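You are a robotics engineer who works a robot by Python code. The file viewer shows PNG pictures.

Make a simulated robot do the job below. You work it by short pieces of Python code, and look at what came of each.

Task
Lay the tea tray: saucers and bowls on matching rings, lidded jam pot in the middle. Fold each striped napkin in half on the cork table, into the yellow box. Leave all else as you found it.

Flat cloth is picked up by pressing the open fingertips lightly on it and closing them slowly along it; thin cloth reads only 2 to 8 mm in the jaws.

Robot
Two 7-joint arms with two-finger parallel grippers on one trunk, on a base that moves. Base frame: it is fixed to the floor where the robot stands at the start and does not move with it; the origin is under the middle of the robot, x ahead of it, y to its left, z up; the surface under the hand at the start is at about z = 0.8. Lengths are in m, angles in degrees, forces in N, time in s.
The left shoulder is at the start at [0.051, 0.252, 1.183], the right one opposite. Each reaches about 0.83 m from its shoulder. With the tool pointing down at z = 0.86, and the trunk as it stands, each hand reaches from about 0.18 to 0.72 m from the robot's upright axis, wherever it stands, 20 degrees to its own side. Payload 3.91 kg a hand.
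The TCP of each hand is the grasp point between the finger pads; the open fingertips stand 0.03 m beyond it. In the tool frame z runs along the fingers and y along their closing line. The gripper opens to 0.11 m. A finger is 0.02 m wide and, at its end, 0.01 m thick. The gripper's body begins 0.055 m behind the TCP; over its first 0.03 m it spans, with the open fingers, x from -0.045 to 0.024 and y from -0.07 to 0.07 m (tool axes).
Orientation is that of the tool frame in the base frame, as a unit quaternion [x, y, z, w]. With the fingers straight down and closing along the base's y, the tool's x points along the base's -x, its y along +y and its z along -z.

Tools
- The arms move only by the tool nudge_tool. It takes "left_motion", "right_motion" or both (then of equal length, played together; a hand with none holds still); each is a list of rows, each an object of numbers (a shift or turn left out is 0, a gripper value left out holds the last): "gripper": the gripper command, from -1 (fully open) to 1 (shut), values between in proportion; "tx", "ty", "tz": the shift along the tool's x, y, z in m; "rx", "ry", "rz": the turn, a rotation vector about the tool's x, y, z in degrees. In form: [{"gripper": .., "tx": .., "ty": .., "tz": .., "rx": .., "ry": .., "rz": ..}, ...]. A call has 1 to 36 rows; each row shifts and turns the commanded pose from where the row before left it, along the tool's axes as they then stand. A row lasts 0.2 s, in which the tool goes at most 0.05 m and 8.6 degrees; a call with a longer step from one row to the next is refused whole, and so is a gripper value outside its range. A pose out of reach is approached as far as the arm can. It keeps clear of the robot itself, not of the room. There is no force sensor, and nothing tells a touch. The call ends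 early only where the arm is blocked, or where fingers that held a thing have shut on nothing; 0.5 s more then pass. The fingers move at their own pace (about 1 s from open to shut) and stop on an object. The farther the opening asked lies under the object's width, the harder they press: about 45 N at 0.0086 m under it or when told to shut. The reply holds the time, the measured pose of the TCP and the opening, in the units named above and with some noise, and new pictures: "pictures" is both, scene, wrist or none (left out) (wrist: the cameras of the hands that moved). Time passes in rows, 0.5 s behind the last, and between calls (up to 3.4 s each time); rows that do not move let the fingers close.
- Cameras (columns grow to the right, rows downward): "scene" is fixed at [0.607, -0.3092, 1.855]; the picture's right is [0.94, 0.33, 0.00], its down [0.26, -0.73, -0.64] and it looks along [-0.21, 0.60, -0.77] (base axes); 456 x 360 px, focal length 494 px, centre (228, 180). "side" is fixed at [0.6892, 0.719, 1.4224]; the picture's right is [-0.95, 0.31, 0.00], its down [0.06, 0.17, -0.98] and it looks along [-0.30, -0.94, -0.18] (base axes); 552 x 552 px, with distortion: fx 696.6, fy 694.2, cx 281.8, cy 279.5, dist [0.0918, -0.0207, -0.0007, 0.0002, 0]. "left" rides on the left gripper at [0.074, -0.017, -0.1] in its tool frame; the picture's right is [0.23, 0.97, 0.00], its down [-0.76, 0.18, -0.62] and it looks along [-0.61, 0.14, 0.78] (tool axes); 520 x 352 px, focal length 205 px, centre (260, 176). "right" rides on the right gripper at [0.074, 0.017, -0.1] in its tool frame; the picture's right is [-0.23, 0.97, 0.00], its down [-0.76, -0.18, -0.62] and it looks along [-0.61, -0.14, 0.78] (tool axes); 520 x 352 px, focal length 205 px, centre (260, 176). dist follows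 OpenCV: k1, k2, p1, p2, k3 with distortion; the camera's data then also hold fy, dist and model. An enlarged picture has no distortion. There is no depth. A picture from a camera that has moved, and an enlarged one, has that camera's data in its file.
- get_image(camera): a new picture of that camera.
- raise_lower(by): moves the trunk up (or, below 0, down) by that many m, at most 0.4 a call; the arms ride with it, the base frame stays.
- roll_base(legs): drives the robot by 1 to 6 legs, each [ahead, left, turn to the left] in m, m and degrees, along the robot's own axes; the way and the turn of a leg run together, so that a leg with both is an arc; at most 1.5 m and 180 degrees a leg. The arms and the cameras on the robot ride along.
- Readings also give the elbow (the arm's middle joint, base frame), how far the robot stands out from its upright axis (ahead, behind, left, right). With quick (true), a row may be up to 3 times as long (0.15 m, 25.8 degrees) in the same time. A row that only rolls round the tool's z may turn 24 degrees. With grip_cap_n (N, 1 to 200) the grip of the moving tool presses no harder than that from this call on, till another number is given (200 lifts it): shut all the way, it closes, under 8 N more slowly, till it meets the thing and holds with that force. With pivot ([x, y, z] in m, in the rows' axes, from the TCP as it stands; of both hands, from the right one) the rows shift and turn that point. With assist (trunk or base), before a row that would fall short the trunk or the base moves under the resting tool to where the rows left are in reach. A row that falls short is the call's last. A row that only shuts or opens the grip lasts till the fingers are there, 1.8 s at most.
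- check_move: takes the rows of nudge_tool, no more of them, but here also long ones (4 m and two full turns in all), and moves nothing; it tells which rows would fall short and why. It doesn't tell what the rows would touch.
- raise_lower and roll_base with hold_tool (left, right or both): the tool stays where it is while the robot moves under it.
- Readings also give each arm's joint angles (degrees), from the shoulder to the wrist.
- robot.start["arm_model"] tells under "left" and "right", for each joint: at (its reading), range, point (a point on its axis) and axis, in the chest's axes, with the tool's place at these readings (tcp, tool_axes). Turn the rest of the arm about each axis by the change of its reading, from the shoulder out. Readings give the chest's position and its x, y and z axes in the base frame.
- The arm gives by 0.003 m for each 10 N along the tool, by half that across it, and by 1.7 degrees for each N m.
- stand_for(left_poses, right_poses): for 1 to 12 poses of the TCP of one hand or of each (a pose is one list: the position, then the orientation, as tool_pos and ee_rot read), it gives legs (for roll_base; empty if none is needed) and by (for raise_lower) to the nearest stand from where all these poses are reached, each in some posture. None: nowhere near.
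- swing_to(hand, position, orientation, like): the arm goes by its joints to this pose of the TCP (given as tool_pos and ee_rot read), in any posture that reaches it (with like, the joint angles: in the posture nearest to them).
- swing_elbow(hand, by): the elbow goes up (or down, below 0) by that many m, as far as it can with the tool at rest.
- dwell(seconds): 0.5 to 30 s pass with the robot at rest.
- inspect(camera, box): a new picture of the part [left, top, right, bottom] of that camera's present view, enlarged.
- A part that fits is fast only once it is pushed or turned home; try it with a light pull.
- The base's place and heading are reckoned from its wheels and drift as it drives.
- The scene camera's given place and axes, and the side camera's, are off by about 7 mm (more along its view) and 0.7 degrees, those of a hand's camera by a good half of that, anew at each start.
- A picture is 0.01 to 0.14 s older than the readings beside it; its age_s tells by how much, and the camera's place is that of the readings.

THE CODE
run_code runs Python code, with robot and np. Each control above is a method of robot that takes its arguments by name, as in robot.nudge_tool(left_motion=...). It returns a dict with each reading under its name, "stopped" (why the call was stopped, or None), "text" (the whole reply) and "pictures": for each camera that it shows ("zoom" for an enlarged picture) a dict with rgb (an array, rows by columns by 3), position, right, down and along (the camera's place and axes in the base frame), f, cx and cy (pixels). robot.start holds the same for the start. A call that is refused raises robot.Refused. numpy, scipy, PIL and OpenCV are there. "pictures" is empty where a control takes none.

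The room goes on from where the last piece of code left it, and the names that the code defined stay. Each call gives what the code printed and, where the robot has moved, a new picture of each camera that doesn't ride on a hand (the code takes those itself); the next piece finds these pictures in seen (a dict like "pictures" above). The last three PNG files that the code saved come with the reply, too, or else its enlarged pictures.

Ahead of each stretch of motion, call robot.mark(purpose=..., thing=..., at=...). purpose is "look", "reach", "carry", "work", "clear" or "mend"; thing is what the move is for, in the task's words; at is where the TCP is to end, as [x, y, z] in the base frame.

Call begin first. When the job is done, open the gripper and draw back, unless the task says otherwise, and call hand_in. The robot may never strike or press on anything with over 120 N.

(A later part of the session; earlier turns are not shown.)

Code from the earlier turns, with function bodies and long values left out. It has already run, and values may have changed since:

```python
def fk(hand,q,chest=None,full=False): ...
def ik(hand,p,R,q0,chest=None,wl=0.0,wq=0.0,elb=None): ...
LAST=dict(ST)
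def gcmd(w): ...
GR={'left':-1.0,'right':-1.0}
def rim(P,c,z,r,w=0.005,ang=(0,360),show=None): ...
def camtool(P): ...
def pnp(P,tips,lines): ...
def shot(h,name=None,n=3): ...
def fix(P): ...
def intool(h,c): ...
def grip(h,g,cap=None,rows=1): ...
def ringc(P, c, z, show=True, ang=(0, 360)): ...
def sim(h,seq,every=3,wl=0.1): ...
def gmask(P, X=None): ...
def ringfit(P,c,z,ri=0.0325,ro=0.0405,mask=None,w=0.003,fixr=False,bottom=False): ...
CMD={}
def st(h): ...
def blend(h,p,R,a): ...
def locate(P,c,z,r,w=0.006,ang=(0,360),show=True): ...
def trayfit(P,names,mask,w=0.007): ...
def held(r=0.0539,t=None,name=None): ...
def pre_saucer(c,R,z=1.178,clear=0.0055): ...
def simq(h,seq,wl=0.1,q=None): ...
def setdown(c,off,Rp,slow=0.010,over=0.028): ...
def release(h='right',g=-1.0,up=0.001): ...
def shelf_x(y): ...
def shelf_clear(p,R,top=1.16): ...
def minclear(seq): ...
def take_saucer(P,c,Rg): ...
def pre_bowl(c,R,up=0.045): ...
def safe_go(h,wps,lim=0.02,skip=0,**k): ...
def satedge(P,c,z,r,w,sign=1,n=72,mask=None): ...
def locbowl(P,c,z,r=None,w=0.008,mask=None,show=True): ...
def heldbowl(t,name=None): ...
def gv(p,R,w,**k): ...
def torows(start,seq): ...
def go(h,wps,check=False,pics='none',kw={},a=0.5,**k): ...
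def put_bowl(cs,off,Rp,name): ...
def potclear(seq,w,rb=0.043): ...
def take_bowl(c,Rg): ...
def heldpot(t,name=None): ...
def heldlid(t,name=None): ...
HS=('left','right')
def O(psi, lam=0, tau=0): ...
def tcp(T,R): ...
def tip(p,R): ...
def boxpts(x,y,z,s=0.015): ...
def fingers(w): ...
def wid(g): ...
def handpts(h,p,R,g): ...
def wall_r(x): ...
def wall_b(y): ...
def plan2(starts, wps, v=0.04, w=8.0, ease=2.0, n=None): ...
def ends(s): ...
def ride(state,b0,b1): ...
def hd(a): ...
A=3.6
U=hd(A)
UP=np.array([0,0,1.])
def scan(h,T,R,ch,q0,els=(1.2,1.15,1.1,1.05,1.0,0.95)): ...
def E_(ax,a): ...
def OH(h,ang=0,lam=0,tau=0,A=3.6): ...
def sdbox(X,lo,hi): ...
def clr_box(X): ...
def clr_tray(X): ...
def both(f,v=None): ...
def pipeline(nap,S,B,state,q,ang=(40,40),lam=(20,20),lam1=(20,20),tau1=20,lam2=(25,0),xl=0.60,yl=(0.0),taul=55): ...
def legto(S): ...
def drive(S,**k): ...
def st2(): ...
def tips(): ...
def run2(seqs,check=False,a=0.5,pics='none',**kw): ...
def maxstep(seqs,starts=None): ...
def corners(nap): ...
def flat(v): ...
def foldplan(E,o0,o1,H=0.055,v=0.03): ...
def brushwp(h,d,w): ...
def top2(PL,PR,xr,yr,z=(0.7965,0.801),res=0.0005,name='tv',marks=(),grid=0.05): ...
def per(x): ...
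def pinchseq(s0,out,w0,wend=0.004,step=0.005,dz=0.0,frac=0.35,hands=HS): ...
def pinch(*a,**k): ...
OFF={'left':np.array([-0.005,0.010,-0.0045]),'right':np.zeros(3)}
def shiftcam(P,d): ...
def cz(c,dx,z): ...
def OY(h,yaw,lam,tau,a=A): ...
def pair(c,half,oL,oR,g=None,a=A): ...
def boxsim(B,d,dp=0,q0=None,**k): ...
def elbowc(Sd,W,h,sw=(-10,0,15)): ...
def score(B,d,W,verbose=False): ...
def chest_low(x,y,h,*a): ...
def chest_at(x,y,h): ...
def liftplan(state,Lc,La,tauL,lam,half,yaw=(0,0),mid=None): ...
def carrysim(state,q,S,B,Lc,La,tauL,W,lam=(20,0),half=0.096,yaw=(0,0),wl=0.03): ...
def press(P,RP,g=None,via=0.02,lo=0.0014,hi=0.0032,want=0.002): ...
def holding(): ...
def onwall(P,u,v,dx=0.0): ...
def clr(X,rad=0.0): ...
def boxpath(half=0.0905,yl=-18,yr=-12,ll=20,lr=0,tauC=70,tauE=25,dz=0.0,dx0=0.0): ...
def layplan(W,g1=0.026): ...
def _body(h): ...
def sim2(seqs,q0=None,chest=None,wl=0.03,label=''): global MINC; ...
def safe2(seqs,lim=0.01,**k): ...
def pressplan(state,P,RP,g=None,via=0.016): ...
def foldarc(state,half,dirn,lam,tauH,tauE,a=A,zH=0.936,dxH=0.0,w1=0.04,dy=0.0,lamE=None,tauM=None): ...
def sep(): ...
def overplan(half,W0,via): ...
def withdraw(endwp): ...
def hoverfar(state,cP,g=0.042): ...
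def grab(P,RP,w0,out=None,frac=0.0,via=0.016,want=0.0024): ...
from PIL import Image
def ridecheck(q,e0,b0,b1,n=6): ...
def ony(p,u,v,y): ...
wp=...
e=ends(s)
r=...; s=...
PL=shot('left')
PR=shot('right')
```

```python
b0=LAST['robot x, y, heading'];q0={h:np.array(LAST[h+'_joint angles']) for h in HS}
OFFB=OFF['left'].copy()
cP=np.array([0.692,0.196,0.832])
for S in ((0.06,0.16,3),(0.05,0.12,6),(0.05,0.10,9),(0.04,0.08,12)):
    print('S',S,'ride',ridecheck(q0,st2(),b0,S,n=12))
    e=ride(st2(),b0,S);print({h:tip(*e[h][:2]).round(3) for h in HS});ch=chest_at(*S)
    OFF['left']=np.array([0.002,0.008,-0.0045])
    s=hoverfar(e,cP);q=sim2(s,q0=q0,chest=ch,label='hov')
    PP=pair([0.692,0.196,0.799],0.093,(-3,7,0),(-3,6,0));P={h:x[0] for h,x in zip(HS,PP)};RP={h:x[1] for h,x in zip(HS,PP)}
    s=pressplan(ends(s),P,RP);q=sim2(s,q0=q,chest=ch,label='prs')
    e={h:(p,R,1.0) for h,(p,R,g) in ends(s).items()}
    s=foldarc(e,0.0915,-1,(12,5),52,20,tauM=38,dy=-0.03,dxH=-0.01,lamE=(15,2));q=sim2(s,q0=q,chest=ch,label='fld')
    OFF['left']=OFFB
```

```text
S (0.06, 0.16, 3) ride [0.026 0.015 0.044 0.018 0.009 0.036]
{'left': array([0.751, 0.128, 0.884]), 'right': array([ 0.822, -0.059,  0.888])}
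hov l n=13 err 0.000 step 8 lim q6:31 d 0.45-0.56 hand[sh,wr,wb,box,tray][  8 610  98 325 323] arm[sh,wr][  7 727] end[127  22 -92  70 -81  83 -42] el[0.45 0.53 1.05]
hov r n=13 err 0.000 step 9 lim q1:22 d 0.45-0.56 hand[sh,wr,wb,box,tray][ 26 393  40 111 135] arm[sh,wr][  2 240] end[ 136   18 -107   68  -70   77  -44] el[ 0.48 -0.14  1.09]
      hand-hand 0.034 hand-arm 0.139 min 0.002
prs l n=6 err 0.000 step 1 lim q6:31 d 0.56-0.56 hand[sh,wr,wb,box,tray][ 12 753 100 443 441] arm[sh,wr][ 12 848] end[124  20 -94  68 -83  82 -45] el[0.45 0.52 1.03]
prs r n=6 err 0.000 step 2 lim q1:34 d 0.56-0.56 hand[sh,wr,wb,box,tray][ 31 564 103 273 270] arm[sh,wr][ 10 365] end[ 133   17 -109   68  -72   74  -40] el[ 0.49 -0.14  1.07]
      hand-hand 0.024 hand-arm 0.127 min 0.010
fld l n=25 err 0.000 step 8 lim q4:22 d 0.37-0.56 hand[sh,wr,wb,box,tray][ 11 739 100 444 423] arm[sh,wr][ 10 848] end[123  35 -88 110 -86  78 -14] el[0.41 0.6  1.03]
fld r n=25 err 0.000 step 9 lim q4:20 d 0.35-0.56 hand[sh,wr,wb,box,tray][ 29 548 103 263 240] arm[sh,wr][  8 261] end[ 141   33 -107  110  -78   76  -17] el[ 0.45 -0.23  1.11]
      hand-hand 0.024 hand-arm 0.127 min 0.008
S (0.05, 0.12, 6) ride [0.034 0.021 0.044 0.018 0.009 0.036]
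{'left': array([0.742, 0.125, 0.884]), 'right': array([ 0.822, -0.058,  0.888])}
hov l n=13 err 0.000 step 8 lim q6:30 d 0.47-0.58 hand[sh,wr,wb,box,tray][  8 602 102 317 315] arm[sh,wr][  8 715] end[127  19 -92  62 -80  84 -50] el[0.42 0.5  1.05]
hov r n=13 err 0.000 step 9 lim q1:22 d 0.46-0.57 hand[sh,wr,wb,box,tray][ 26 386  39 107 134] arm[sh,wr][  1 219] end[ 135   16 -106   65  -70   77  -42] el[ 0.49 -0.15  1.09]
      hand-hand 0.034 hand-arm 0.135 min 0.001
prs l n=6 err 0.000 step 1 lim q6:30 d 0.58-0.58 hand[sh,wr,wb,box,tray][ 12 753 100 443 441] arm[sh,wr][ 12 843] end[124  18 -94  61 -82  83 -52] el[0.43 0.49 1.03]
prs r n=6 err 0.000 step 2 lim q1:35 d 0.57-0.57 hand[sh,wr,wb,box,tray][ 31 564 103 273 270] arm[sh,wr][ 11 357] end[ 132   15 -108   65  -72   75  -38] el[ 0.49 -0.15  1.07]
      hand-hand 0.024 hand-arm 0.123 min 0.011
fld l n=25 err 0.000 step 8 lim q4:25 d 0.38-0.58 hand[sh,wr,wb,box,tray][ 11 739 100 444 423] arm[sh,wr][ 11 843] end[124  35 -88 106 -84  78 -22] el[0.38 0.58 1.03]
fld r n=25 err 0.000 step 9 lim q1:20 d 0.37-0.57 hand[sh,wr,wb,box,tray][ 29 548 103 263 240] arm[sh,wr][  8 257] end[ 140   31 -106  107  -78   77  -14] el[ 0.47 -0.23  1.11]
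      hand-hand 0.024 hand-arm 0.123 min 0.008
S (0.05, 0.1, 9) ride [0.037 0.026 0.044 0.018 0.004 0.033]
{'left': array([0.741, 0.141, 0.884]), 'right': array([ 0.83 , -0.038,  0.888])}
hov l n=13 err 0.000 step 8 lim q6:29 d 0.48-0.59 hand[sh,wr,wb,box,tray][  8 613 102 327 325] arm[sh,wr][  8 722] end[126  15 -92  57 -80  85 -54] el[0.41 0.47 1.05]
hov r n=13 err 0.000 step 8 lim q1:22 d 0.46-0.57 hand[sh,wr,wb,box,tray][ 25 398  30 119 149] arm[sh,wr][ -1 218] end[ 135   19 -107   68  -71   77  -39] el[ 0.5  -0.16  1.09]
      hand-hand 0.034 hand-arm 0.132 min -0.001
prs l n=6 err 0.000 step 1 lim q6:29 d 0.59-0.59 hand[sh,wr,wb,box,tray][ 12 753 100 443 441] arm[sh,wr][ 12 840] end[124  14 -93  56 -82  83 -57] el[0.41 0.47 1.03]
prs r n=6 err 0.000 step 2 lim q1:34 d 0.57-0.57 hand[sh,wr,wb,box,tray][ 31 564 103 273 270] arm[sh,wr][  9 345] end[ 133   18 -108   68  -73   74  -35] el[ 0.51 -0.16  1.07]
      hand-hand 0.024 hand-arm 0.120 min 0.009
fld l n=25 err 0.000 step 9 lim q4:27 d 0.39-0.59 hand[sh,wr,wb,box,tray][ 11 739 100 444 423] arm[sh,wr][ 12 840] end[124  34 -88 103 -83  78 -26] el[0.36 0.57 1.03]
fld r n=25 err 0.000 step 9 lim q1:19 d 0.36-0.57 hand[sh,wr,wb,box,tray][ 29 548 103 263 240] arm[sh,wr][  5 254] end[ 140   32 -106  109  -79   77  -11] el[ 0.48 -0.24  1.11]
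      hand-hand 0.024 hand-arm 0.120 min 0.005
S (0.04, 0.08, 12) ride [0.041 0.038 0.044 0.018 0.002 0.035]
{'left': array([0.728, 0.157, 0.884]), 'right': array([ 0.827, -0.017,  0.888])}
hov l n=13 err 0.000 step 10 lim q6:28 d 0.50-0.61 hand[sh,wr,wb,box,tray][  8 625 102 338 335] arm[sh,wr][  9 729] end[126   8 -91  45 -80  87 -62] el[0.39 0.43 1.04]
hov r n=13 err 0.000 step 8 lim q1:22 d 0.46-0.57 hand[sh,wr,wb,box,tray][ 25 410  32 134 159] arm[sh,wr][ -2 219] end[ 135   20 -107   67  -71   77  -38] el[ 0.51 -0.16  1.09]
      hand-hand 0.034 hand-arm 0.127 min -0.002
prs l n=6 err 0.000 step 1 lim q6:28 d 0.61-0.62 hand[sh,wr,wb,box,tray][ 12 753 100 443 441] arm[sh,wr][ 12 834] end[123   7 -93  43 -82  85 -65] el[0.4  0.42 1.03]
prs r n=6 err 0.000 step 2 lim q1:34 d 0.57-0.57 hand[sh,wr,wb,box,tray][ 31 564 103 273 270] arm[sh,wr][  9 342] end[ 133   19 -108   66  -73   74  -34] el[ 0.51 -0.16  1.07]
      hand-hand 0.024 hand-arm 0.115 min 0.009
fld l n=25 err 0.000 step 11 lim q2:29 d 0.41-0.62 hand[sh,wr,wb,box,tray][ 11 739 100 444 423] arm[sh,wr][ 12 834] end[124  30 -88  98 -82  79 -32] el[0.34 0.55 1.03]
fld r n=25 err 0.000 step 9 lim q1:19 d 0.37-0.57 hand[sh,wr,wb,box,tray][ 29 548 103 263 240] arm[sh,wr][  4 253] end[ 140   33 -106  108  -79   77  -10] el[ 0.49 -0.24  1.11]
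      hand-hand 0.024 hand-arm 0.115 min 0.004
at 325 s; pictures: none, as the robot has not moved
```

```python
import io,contextlib
def rowclr(seqs,q0,ch):
    out={}
    for h in HS:
        q=np.array(q0[h],float);L=[]
        for p,R,g in seqs[h]:
            q,e_,er,el,wr=ik(h,p,R,q,chest=ch,wl=0.03,wq=0.3)
            pts=fk(h,q,ch,True)[2];t=np.linspace(0,0.85,8)[:,None];fa=pts[3]+t*(pts[5]-pts[3])
            L.append(int(1000*min(clr(handpts(h,p,R,g))[0],clr(fa,0.053)[0])))
        out[h]=L
    return out
def hoverpink(state,cP,g=0.042):
    s=plan2(state,[pair(cP+[0.03,-0.05,0.025],0.095,(0,14,36),(0,10,36)),pair(cP+[0.008,-0.008,0.005],0.095,(0,11,16),(0,9,16)),pair(cP,0.094,(-2,9,0),(-2,8,0))],v=0.03,w=7.5)
    return {h:[(p,R,gcmd(g)) for p,R,_ in s[h]] for h in HS}
def foldarc2(state,half,lam,tauH,tauE,a=A,zH=0.934,dxH=-0.01,w1=0.04,dy=-0.04,lamE=None,tauM=42,dirn=-1):
    T0={h:tip(*state[h][:2]) for h in HS};c0=(T0['left']-OFF['left']+T0['right'])/2;u=hd(a);v=hd(a+90);lamE=lamE or lam
    def c(d,z):
        f=min(1,(z-0.8)/0.125) if d<=0 else 1;x=c0+u*(d*dirn+dxH*f)+v*dy*f**2;x[2]=z;return x
    pr=lambda d,z,t,g=None,l=lam:pair(c(d,z),half,(0,l[0],t),(0,l[1],t),g,a=a)
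    s=plan2(state,[both(lambda h:(T0[h]+UP*0.012,None,None),0.015),pr(0,0.835,25),pr(0,0.87,tauM),pr(0,zH,tauH),pr(0.006,zH+0.002,tauH)+(0.008,),pr(0.02,0.912,tauH-0.15*(tauH-tauE)),pr(0.07,0.864,(tauH+tauE)/2),pr(0.122,0.826,tauE)],v=0.025,w=7)
    e=ends(s)
    for h in HS:
        p,R,g=e[h];s[h]+=[(p,R,gcmd(0.016)),(p,R,gcmd(0.03))]
    s2=plan2(ends(s),[pr(0.122+0.018,0.83,0,gcmd(w1),lamE)],v=0.012,w=7,ease=1)
    for h in HS:s[h]+=[(p,R,gcmd(w1)) for p,R,g in s2[h]]
    return s
cP=np.array([0.692,0.196,0.822])
for S in ((0.03,0.17,0),(0.03,0.14,3),(0.02,0.15,2),(0.04,0.15,1),(0.02,0.12,5)):
    print('S',S,'ride',ridecheck(q0,st2(),b0,S,n=12))
    e=ride(st2(),b0,S);print({h:tip(*e[h][:2]).round(3) for h in HS});ch=chest_at(*S)
    OFF['left']=np.array([0.002,0.008,-0.0045])
    s=hoverpink(e,cP);print(rowclr(s,q0,ch))
    with contextlib.redirect_stdout(io.StringIO()): q=sim2(s,q0=q0,chest=ch,label='hov')
    PP=pair([0.692,0.196,0.799],0.093,(-3,7,0),(-3,6,0));P={h:x[0] for h,x in zip(HS,PP)};RP={h:x[1] for h,x in zip(HS,PP)}
    s=pressplan(ends(s),P,RP,via=0.012);q=sim2(s,q0=q,chest=ch,label='prs')
    e={h:(p,R,1.0) for h,(p,R,g) in ends(s).items()}
    s=foldarc2(e,0.0915,(14,8),56,20,lamE=(15,3));print(rowclr(s,q,ch));q=sim2(s,q0=q,chest=ch,label='fld')
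    OFF['left']=OFFB
```

```text
S (0.03, 0.17, 0) ride [0.033 0.024 0.044 0.018 0.023 0.036]
{'left': array([0.719, 0.102, 0.884]), 'right': array([ 0.779, -0.088,  0.888])}
{'left': [26, 27, 25, 28, 30, 32, 27, 23, 20, 19, 19, 20], 'right': [24, 26, 29, 31, 34, 36, 30, 24, 21, 21, 23, 24]}
prs l n=5 err 0.000 step 0 lim q6:31 d 0.58-0.58 hand[sh,wr,wb,box,tray][ 22 753 100 443 441] arm[sh,wr][ 21 846] end[124  20 -93  62 -84  83 -48] el[0.44 0.51 1.03]
prs r n=5 err 0.000 step 1 lim q2:30 d 0.60-0.60 hand[sh,wr,wb,box,tray][ 42 562 103 273 270] arm[sh,wr][ 25 407] end[ 131    8 -109   51  -68   77  -51] el[ 0.45 -0.1   1.06]
      hand-hand 0.024 hand-arm 0.124 min 0.014
{'left': [33, 26, 23, 23, 26, 28, 29, 33, 32, 32, 35, 40, 47, 54, 62, 65, 63, 63, 63, 63, 63, 54, 36, 25, 20], 'right': [38, 29, 25, 22, 27, 31, 39, 47, 48, 48, 51, 56, 61, 69, 76, 79, 76, 77, 77, 77, 77, 66, 50, 36, 32]}
fld l n=25 err 0.000 step 9 lim q5:23 d 0.38-0.58 hand[sh,wr,wb,box,tray][ 20 734 100 438 419] arm[sh,wr][ 24 846] end[122  34 -86 105 -87  79 -16] el[0.41 0.58 1.02]
fld r n=25 err 0.000 step 10 lim q1:23 d 0.38-0.60 hand[sh,wr,wb,box,tray][ 32 527 103 251 225] arm[sh,wr][ 23 257] end[ 141   30 -108  101  -76   75  -27] el[ 0.41 -0.22  1.11]
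      hand-hand 0.024 hand-arm 0.124 min 0.014
S (0.03, 0.14, 3) ride [0.036 0.028 0.044 0.018 0.018 0.036]
{'left': array([0.721, 0.108, 0.884]), 'right': array([ 0.792, -0.079,  0.888])}
{'left': [29, 30, 27, 29, 32, 33, 27, 23, 21, 19, 20, 20], 'right': [19, 21, 25, 28, 32, 34, 27, 21, 20, 19, 22, 23]}
prs l n=5 err 0.000 step 0 lim q6:30 d 0.59-0.59 hand[sh,wr,wb,box,tray][ 22 753 100 443 441] arm[sh,wr][ 21 843] end[124  17 -93  58 -83  83 -53] el[0.43 0.49 1.03]
prs r n=5 err 0.000 step 1 lim q2:32 d 0.60-0.60 hand[sh,wr,wb,box,tray][ 42 562 103 273 270] arm[sh,wr][ 24 389] end[ 131    9 -109   54  -69   76  -47] el[ 0.46 -0.11  1.06]
      hand-hand 0.024 hand-arm 0.123 min 0.014
{'left': [33, 26, 23, 24, 27, 29, 29, 33, 32, 32, 35, 40, 47, 54, 62, 65, 63, 63, 63, 63, 63, 54, 36, 25, 20], 'right': [37, 28, 22, 21, 24, 29, 36, 45, 48, 48, 51, 56, 61, 69, 76, 79, 76, 77, 77, 77, 77, 66, 50, 36, 32]}
fld l n=25 err 0.000 step 9 lim q5:24 d 0.39-0.59 hand[sh,wr,wb,box,tray][ 20 734 100 438 419] arm[sh,wr][ 24 843] end[122  34 -86 103 -86  79 -20] el[0.39 0.57 1.02]
fld r n=25 err 0.000 step 10 lim q1:23 d 0.38-0.60 hand[sh,wr,wb,box,tray][ 32 527 103 251 225] arm[sh,wr][ 21 248] end[ 141   30 -108  102  -77   76  -22] el[ 0.43 -0.23  1.11]
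      hand-hand 0.024 hand-arm 0.123 min 0.014
S (0.02, 0.15, 2) ride [0.038 0.032 0.045 0.018 0.022 0.036]
{'left': array([0.711, 0.106, 0.884]), 'right': array([ 0.778, -0.082,  0.888])}
{'left': [34, 34, 29, 29, 32, 34, 28, 23, 21, 19, 20, 20], 'right': [24, 26, 28, 31, 34, 36, 30, 24, 22, 22, 25, 26]}
prs l n=5 err 0.000 step 0 lim q6:30 d 0.59-0.60 hand[sh,wr,wb,box,tray][ 22 753 100 443 441] arm[sh,wr][ 22 842] end[123  16 -92  54 -83  84 -54] el[0.42 0.48 1.03]
prs r n=5 err 0.000 step 1 lim q2:29 d 0.61-0.61 hand[sh,wr,wb,box,tray][ 42 562 103 273 270] arm[sh,wr][ 27 407] end[ 130    7 -108   48  -69   77  -51] el[ 0.45 -0.1   1.06]
      hand-hand 0.024 hand-arm 0.122 min 0.014
{'left': [34, 27, 24, 24, 27, 29, 29, 33, 32, 32, 35, 40, 47, 54, 62, 65, 63, 63, 63, 63, 63, 54, 36, 25, 20], 'right': [40, 31, 26, 23, 27, 31, 39, 46, 48, 48, 51, 56, 61, 69, 76, 79, 76, 77, 77, 77, 77, 66, 50, 36, 32]}
fld l n=25 err 0.000 step 10 lim q5:24 d 0.39-0.60 hand[sh,wr,wb,box,tray][ 20 734 100 438 419] arm[sh,wr][ 24 842] end[122  33 -86 101 -86  79 -20] el[0.39 0.57 1.02]
fld r n=25 err 0.000 step 11 lim q1:23 d 0.39-0.61 hand[sh,wr,wb,box,tray][ 32 527 103 251 225] arm[sh,wr][ 24 254] end[ 140   30 -108  100  -76   76  -25] el[ 0.41 -0.23  1.11]
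      hand-hand 0.024 hand-arm 0.122 min 0.014
S (0.04, 0.15, 1) ride [0.031 0.025 0.044 0.018 0.018 0.036]
{'left': array([0.73 , 0.094, 0.884]), 'right': array([ 0.794, -0.095,  0.888])}
{'left': [27, 24, 23, 26, 28, 31, 31, 26, 22, 19, 18, 19, 19], 'right': [19, 21, 24, 27, 30, 33, 33, 25, 20, 19, 18, 21, 22]}
prs l n=5 err 0.000 step 0 lim q6:31 d 0.57-0.57 hand[sh,wr,wb,box,tray][ 22 753 100 443 441] arm[sh,wr][ 20 846] end[124  22 -93  65 -83  82 -48] el[0.44 0.51 1.03]
prs r n=5 err 0.000 step 1 lim q2:31 d 0.59-0.59 hand[sh,wr,wb,box,tray][ 42 562 103 273 270] arm[sh,wr][ 24 388] end[ 131    9 -109   55  -69   76  -46] el[ 0.46 -0.12  1.07]
      hand-hand 0.024 hand-arm 0.125 min 0.014
{'left': [32, 25, 22, 22, 26, 28, 29, 33, 32, 32, 35, 40, 47, 54, 62, 65, 63, 63, 63, 63, 63, 54, 36, 25, 20], 'right': [36, 27, 21, 20, 23, 29, 36, 45, 48, 48, 51, 56, 61, 69, 76, 79, 76, 77, 77, 77, 77, 66, 50, 36, 32]}
fld l n=25 err 0.000 step 8 lim q5:23 d 0.37-0.57 hand[sh,wr,wb,box,tray][ 20 734 100 438 419] arm[sh,wr][ 23 846] end[122  36 -86 107 -86  79 -17] el[0.4  0.58 1.03]
fld r n=25 err 0.000 step 10 lim q1:23 d 0.38-0.59 hand[sh,wr,wb,box,tray][ 32 527 103 251 225] arm[sh,wr][ 21 249] end[ 141   30 -107  103  -77   75  -23] el[ 0.43 -0.23  1.11]
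      hand-hand 0.024 hand-arm 0.125 min 0.014
S (0.02, 0.12, 5) ride [0.041 0.037 0.045 0.018 0.018 0.036]
{'left': array([0.712, 0.112, 0.884]), 'right': array([ 0.789, -0.072,  0.888])}
{'left': [39, 39, 32, 30, 33, 35, 28, 24, 22, 20, 20, 20], 'right': [19, 21, 25, 28, 32, 33, 26, 21, 21, 20, 23, 24]}
prs l n=5 err 0.000 step 0 lim q6:29 d 0.61-0.61 hand[sh,wr,wb,box,tray][ 22 753 100 443 441] arm[sh,wr][ 22 838] end[123  13 -92  49 -83  84 -59] el[0.41 0.46 1.03]
prs r n=5 err 0.000 step 1 lim q2:31 d 0.60-0.60 hand[sh,wr,wb,box,tray][ 42 562 103 273 270] arm[sh,wr][ 26 389] end[ 131    9 -108   50  -69   77  -47] el[ 0.46 -0.11  1.06]
      hand-hand 0.024 hand-arm 0.119 min 0.014
{'left': [35, 27, 24, 24, 27, 29, 29, 33, 32, 32, 35, 40, 47, 54, 62, 65, 63, 63, 63, 63, 63, 54, 36, 25, 20], 'right': [39, 30, 23, 22, 24, 29, 36, 45, 47, 48, 51, 56, 61, 69, 76, 79, 76, 77, 77, 77, 77, 66, 50, 36, 32]}
fld l n=25 err 0.000 step 11 lim q5:25 d 0.40-0.61 hand[sh,wr,wb,box,tray][ 20 734 100 438 419] arm[sh,wr][ 24 838] end[122  33 -86  99 -85  80 -25] el[0.37 0.56 1.02]
fld r n=25 err 0.000 step 10 lim q1:22 d 0.39-0.60 hand[sh,wr,wb,box,tray][ 32 527 103 251 225] arm[sh,wr][ 22 246] end[ 140   30 -107  101  -77   76  -21] el[ 0.43 -0.24  1.11]
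      hand-hand 0.024 hand-arm 0.119 min 0.014
at 325 s; pictures: none, as the robot has not moved
```

```python
S=(0.025,0.14,3)
robot.mark(purpose='reach',thing='pink striped napkin',at=[0.69,0.29,0.855])
r=drive(S);print(r['stopped'])
OFF['left']=np.array([0.002,0.008,-0.0045])
if not r['stopped']:
    s=hoverpink(st2(),cP);r=safe2(s,a=0.3)
    if r: print('out of reach' in r['text'])
PL=shot('left');PR=shot('right')
Image.fromarray(np.hstack([PL['rgb'],PR['rgb']])).resize((2080,704),Image.LANCZOS).save('lr.png')
T=tips()
top2(PL,PR,(0.52,0.88),(0.02,0.38),z=(0.796,0.8005),res=0.0005,grid=0.02,marks=[T['left'],T['right']])
```

```text
t=327.4 stopped=None base=[0.0235, 0.1442, 3.2] chest=[0.0908, 0.1455, 1.0429]
 left p=[0.6923 0.1216 0.9071] tilt=46.6 yaw=-80.6 open=0.0262 elbow=[0.4241, 0.442, 1.054] q=[ 128   10  -95   82 -126   59   -7]
 right p=[ 0.7641 -0.0805  0.913 ] tilt=45.4 yaw=103.5 open=0.0259 elbow=[0.387, -0.2901, 1.1171] q=[ 146   41 -122   85 -100   35  -46]
None
 l n=12 err 0.000 step 8 lim q6:30 d 0.51-0.60 hand[sh,wr,wb,box,tray][ 20 599 101 315 311] arm[sh,wr][ 20 715] end[125  16 -91  54 -82  85 -54] el[0.42 0.48 1.04]
 r n=12 err 0.000 step 9 lim q1:24 d 0.49-0.60 hand[sh,wr,wb,box,tray][ 36 379  74  99 110] arm[sh,wr][ 21 228] end[ 132   10 -107   51  -67   78  -50] el[ 0.45 -0.11  1.07]
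      hand-hand 0.035 hand-arm 0.134 min 0.020
t=330.2 stopped=None base=[0.0234, 0.1444, 3.2] chest=[0.0908, 0.1453, 1.0431]
 left p=[0.6872 0.3031 0.8508] tilt=9.1 yaw=-88.3 open=0.0420 elbow=[0.4169, 0.4809, 1.039] q=[126  16 -92  54 -80  85 -54]
 right p=[0.6977 0.097  0.856 ] tilt=8.2 yaw=91.6 open=0.0420 elbow=[0.4528, -0.1129, 1.0749] q=[ 133    9 -109   51  -65   77  -51]
   left rows 12 err mm [-0.7 -0.  -0.3] rot [-0.09  0.29  0.08] tip [0.6872 0.2977 0.8172]
   right rows 12 err mm [-0.3 -0.5  0.3] rot [0.19 0.13 0.03] tip [0.6975 0.1018 0.8223]
False
at 330 s; pictures: scene, side, tv.png
```

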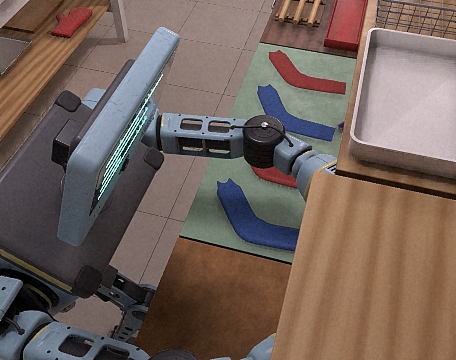

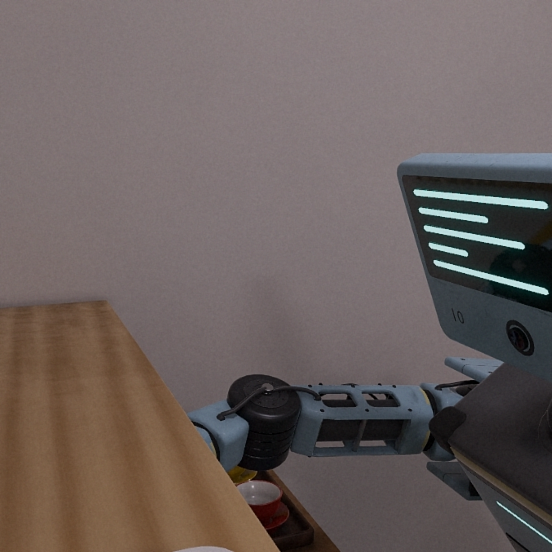

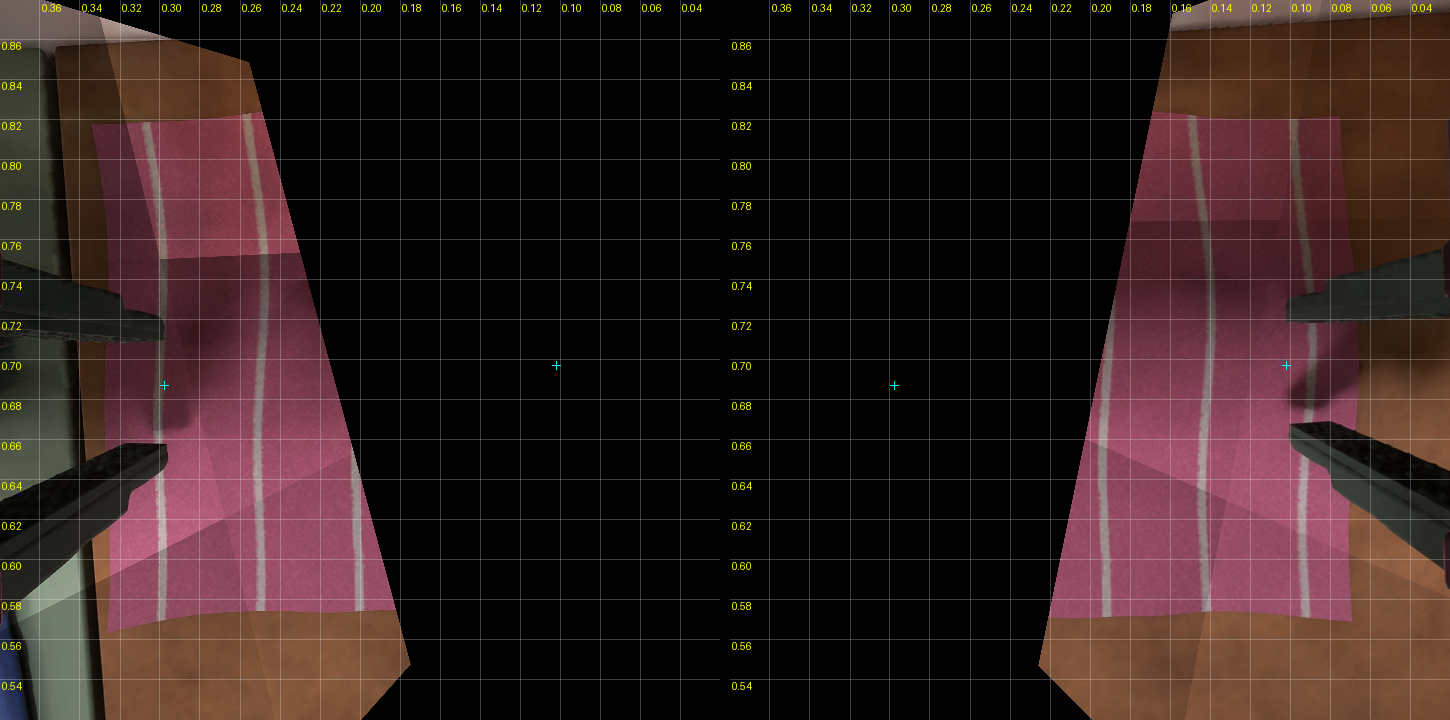

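View /workdir/runs/start0/lr.png

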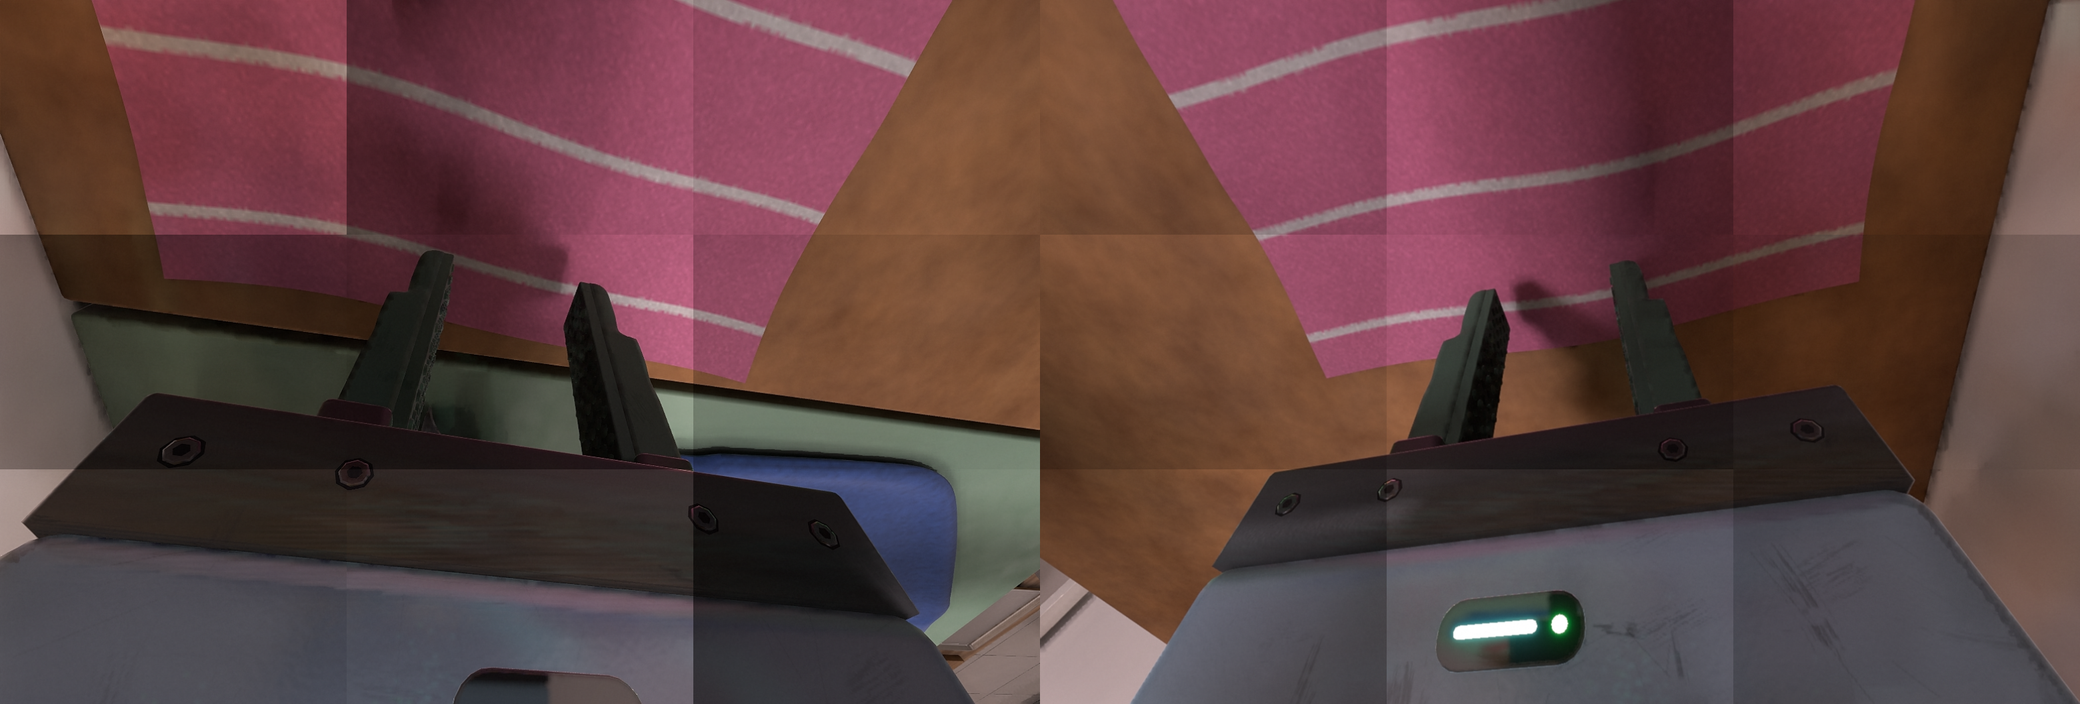

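```python
OFF['left']=np.array([0.003,0.010,-0.0045])
P={'left':np.array([0.693,0.296,0.7956]),'right':np.array([0.6955,0.094,0.7985])};RP={'left':OY('left',-3,7,0),'right':OY('right',-3,6,0)}
robot.mark(purpose='reach',thing='pink striped napkin',at=list(np.round(tcp(P['left'],RP['left']),3)))
ok=grab(P,RP,0.042,via=0.012)
print(ok,LAST['left_opening'],LAST['right_opening'],sep())
PL=shot('left');PR=shot('right')
Image.fromarray(np.hstack([PL['rgb'],PR['rgb']])).resize((2080,704),Image.LANCZOS).save('lr.png')
T=tips()
top2(PL,PR,(0.52,0.88),(0.02,0.38),z=(0.796,0.8005),res=0.0005,grid=0.02,marks=[T['left'],T['right']])
```

```text
l n=5 err 0.000 step 2 lim q6:30 d 0.60-0.60 hand[sh,wr,wb,box,tray][ 22 752  95 442 440] arm[sh,wr][ 21 839] end[124  14 -93  51 -82  84 -56] el[0.42 0.47 1.03]
 r n=5 err 0.000 step 1 lim q2:32 d 0.60-0.60 hand[sh,wr,wb,box,tray][ 41 560 104 264 261] arm[sh,wr][ 24 395] end[ 132   10 -111   52  -67   76  -49] el[ 0.45 -0.12  1.07]
      hand-hand 0.031 hand-arm 0.127 min 0.021
t=331.3 stopped=None base=[0.0235, 0.1444, 3.2] chest=[0.0903, 0.1454, 1.0432]
 left p=[0.6928 0.2997 0.8314] tilt=7.2 yaw=-89.2 open=0.0422 elbow=[0.4199, 0.469, 1.0312] q=[124  14 -93  51 -82  83 -56]
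 right p=[0.6957 0.0908 0.8352] tilt=6.0 yaw=90.4 open=0.0420 elbow=[0.4539, -0.1151, 1.068] q=[ 132   10 -111   52  -67   76  -48]
   left rows 5 err mm [-0.2 -0.4  2.1] rot [-0.21 -0.36  0.23] tip [0.6931 0.2954 0.7977]
   right rows 5 err mm [0.2 0.4 2.9] rot [-0.   -0.18 -0.2 ] tip [0.6958 0.0944 0.8014]
ez {'left': np.float64(0.00205343084419507), 'right': np.float64(0.0028862555574787896)}
t=335.3 stopped=None base=[0.0235, 0.1444, 3.2] chest=[0.0903, 0.145, 1.0429]
 left p=[0.6928 0.2991 0.8313] tilt=7.2 yaw=-89.4 open=0.0019 elbow=[0.4202, 0.466, 1.0311] q=[124  14 -93  50 -82  84 -56]
 right p=[0.6953 0.0913 0.8352] tilt=6.2 yaw=90.6 open=0.0022 elbow=[0.4539, -0.116, 1.0682] q=[ 132   10 -110   52  -67   76  -49]
   left rows 9 err mm [-0.2 -1.   2.3] rot [-0.22 -0.05 -0.03] tip [0.6929 0.2948 0.7976]
   right rows 9 err mm [-0.2  0.9  2.4] rot [ 0.24 -0.11  0.04] tip [0.6953 0.095  0.8014]
holding True
True 0.0019 0.0022 0.1899104314971262
at 335 s; pictures: scene, side, tv.png
```

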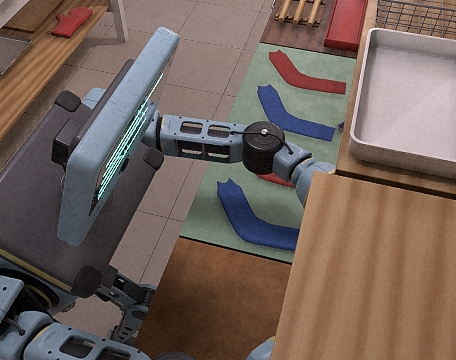

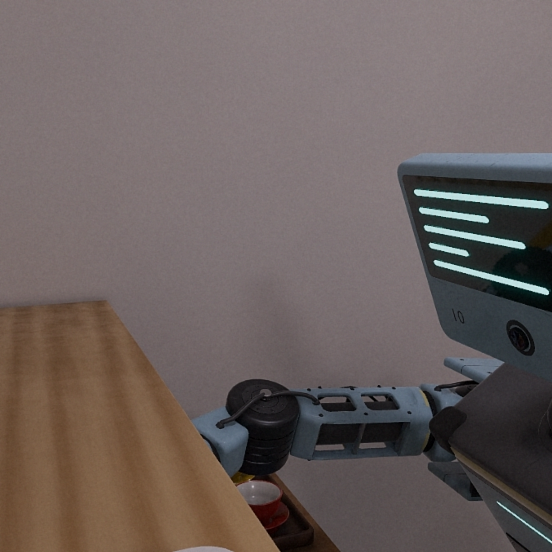

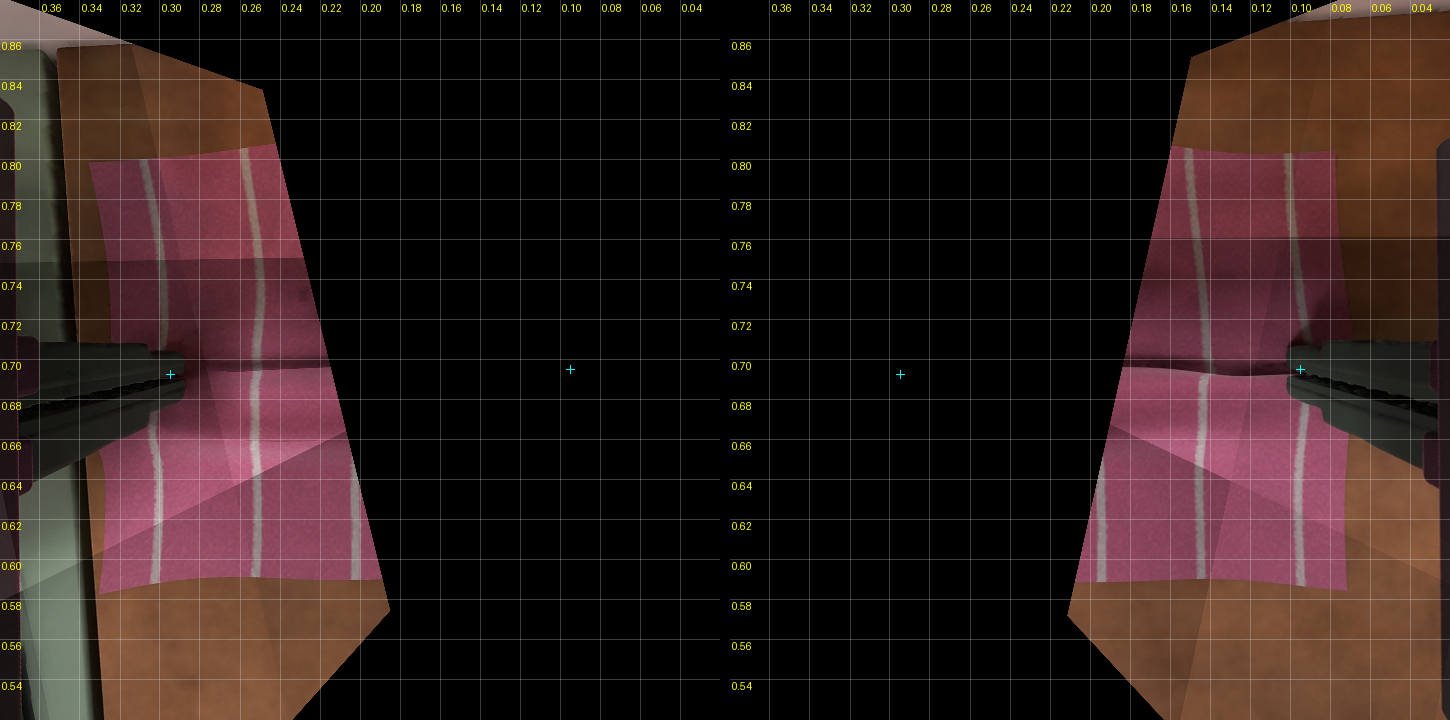

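```python
half=sep()/2-0.0015
s=foldarc2(st2(),half,(14,8),56,20,lamE=(14,3),a=2.5,dy=-0.04,zH=0.935)
run2(s,check=True)
robot.mark(purpose='work',thing='pink striped napkin: fold in half on the cork table',at=list(np.round(s['left'][-1][0],3)))
r=safe2(s,a=0.3)
if r: print('out of reach' in r['text'],LAST['left_opening'],LAST['right_opening'])
PL=shot('left');PR=shot('right')
Image.fromarray(np.hstack([PL['rgb'],PR['rgb']])).resize((2080,704),Image.LANCZOS).save('lr.png')
T=tips()
top2(PL,PR,(0.50,0.74),(-0.02,0.32),z=(0.797,0.8015),res=0.0005,grid=0.02,marks=[T['left'],T['right']])
```

```text
26 rows: every row is in reach
 l n=26 err 0.000 step 10 lim q5:25 d 0.40-0.60 hand[sh,wr,wb,box,tray][ 18 734  95 435 421] arm[sh,wr][ 23 839] end[123  32 -87 100 -85  80 -23] el[0.38 0.56 1.03]
 r n=26 err 0.000 step 10 lim q1:20 d 0.38-0.60 hand[sh,wr,wb,box,tray][ 33 523 106 246 222] arm[sh,wr][ 21 249] end[ 142   31 -110  101  -75   74  -23] el[ 0.42 -0.23  1.12]
      hand-hand 0.031 hand-arm 0.127 min 0.018
t=341.3 stopped=None base=[0.0235, 0.1444, 3.2] chest=[0.0908, 0.1451, 1.0433]
 left p=[0.543  0.2549 0.8586] tilt=14.2 yaw=-87.8 open=0.0398 elbow=[0.3812, 0.5659, 1.049] q=[128  32 -93 100 -82  76 -24]
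 right p=[0.5481 0.0486 0.8641] tilt=2.9 yaw=92.5 open=0.0401 elbow=[0.4159, -0.229, 1.13] q=[ 145   30 -114  102  -73   72  -23]
   left rows 26 err mm [-0.2 -0.2  0.1] rot [-0.22 -0.14 -0.28] tip [0.5434 0.2466 0.8256]
   right rows 26 err mm [-0.7  0.2  0.1] rot [-0.08 -0.23  0.01] tip [0.5482 0.0503 0.8301]
False 0.0398 0.0401
at 341 s; pictures: scene, side, tv.png
```

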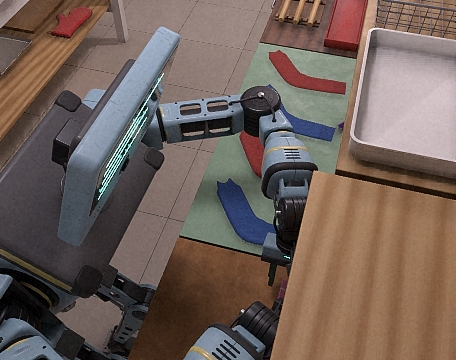

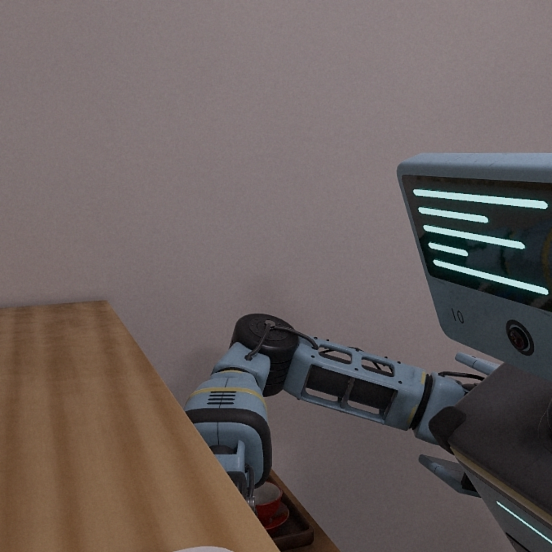

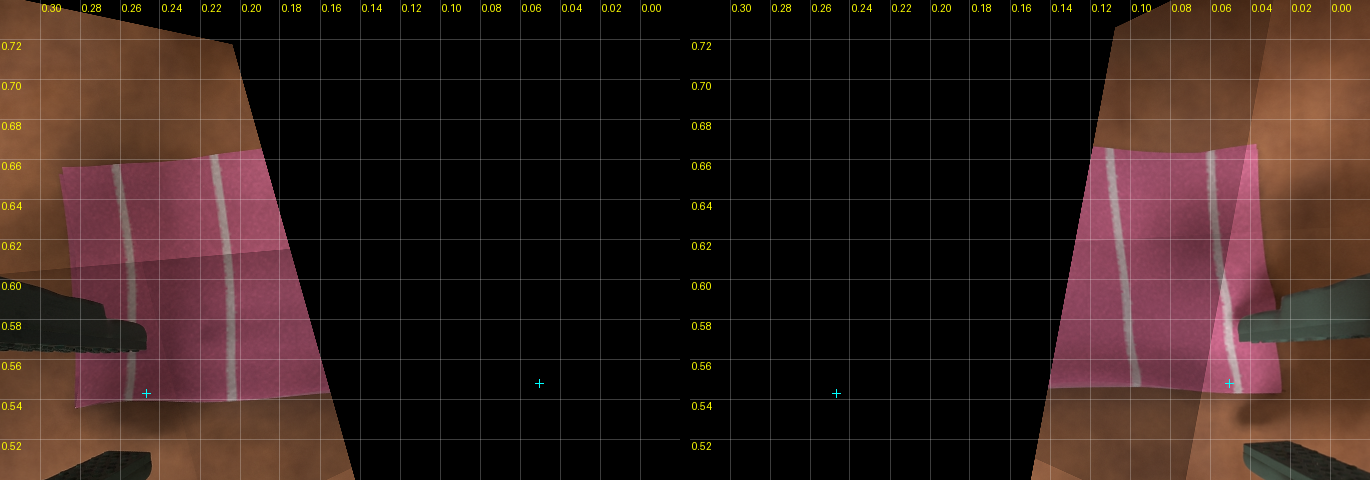

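View /workdir/runs/start0/lr.png

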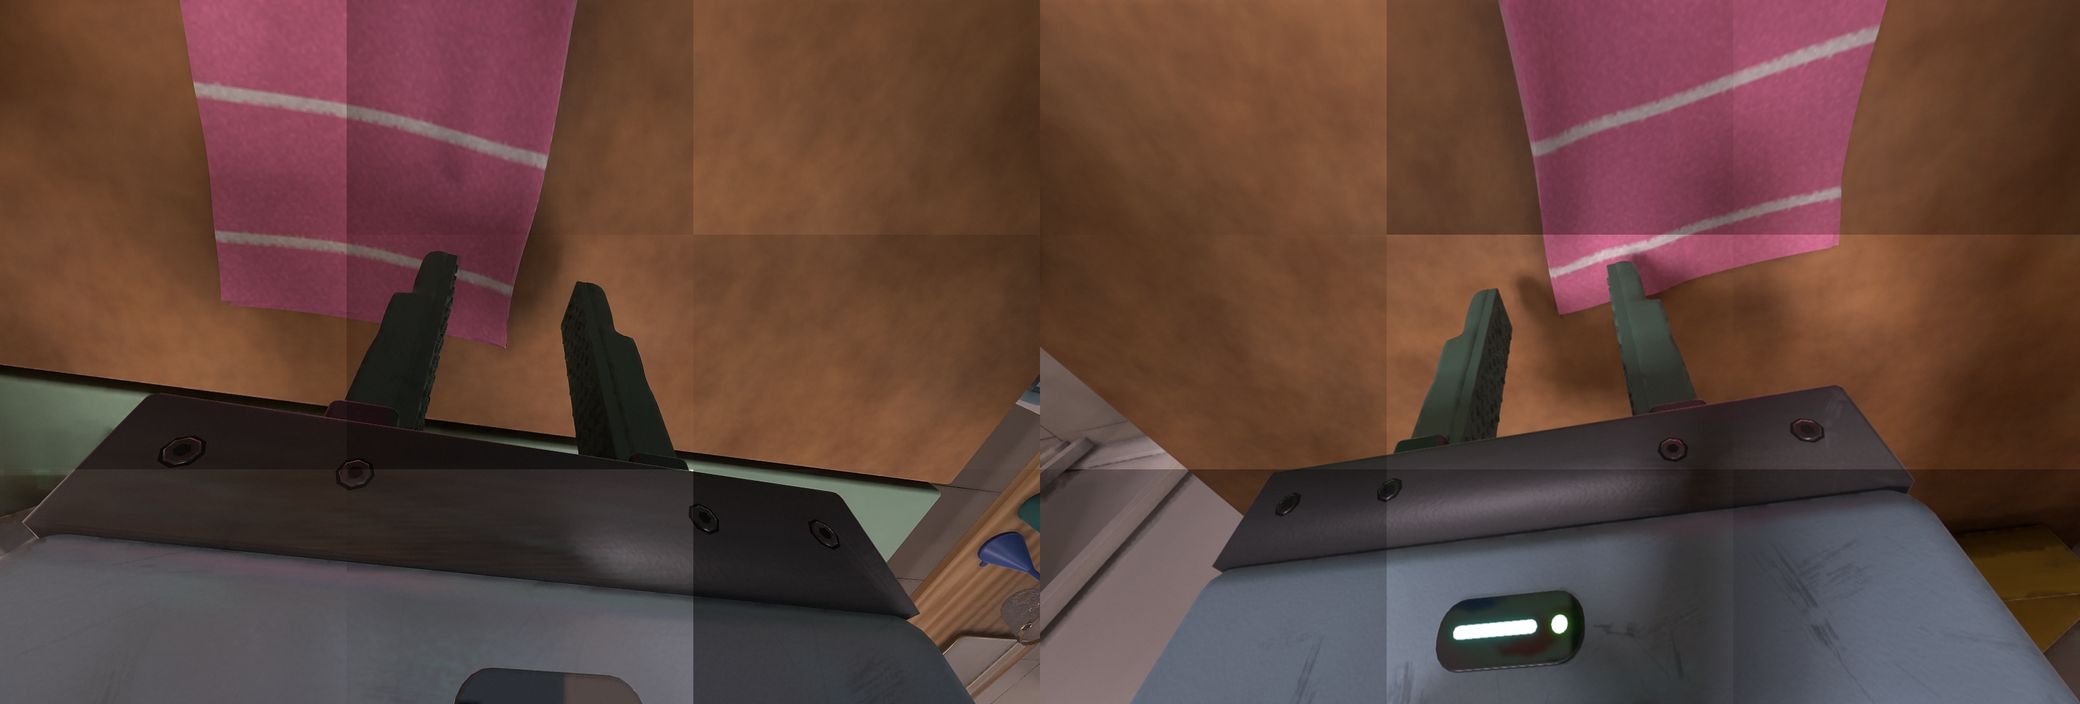

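```python
P={'left':np.array([0.5385,0.250,0.7962]),'right':np.array([0.5435,0.052,0.798])};RP={'left':OY('left',-3,13,0),'right':OY('right',-1,3,0)}
robot.mark(purpose='reach',thing='pink striped napkin (folded)',at=list(np.round(tcp(P['left'],RP['left']),3)))
ok=grab(P,RP,0.04,out=-U,frac=0.45,via=0.018)
print(ok,LAST['left_opening'],LAST['right_opening'],sep())
PL=shot('left');PR=shot('right')
Image.fromarray(np.hstack([PL['rgb'],PR['rgb']])).resize((2080,704),Image.LANCZOS).save('lr.png')
T=tips()
top2(PL,PR,(0.50,0.74),(-0.02,0.32),z=(0.797,0.8015),res=0.0005,grid=0.02,marks=[T['left'],T['right']])
```

```text
l n=6 err 0.000 step 0 lim q6:39 d 0.46-0.46 hand[sh,wr,wb,box,tray][ 19 733 249 428 414] arm[sh,wr][ 28 846] end[125  32 -95 101 -84  74 -25] el[0.38 0.57 1.04]
 r n=6 err 0.000 step 1 lim q1:25 d 0.45-0.45 hand[sh,wr,wb,box,tray][ 34 540 257 242 230] arm[sh,wr][ 35 284] end[ 142   29 -115  103  -77   69  -22] el[ 0.42 -0.23  1.11]
      hand-hand 0.034 hand-arm 0.145 min 0.019
t=342.8 stopped=None base=[0.0235, 0.1444, 3.2] chest=[0.0903, 0.1451, 1.0427]
 left p=[0.5381 0.2569 0.8311] tilt=12.9 yaw=-89.1 open=0.0398 elbow=[0.3821, 0.565, 1.0361] q=[125  32 -94 101 -84  74 -25]
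 right p=[0.5436 0.0505 0.8345] tilt=3.0 yaw=92.4 open=0.0398 elbow=[0.421, -0.2261, 1.119] q=[ 143   29 -116  103  -75   68  -22]
   left rows 6 err mm [-0.3 -0.7  1.8] rot [ 0.09 -0.14  0.31] tip [0.5383 0.2493 0.798 ]
   right rows 6 err mm [0.  0.3 2.5] rot [ 0.   -0.14 -0.17] tip [0.5436 0.0523 0.8005]
ez {'left': np.float64(0.001771417797301944), 'right': np.float64(0.002546595818344488)}
t=345.2 stopped=None base=[0.0235, 0.1444, 3.2] chest=[0.0895, 0.1454, 1.0427]
 left p=[0.5525 0.258  0.8312] tilt=13.1 yaw=-89.3 open=0.0019 elbow=[0.386, 0.5591, 1.034] q=[125  31 -94  96 -83  75 -28]
 right p=[0.5579 0.0517 0.8353] tilt=3.0 yaw=92.6 open=0.0072 elbow=[0.4241, -0.22, 1.1151] q=[ 142   28 -116   99  -74   69  -25]
   left rows 9 err mm [-2.1 -0.7  2.5] rot [-0.07  0.16  0.12] tip [0.5525 0.2503 0.7981]
   right rows 9 err mm [-1.8  0.5  3.2] rot [-0.01  0.17 -0.  ] tip [0.5577 0.0535 0.8013]
holding True
True 0.0019 0.0072 0.1870194340441091
at 345 s; pictures: scene, side, tv.png
```

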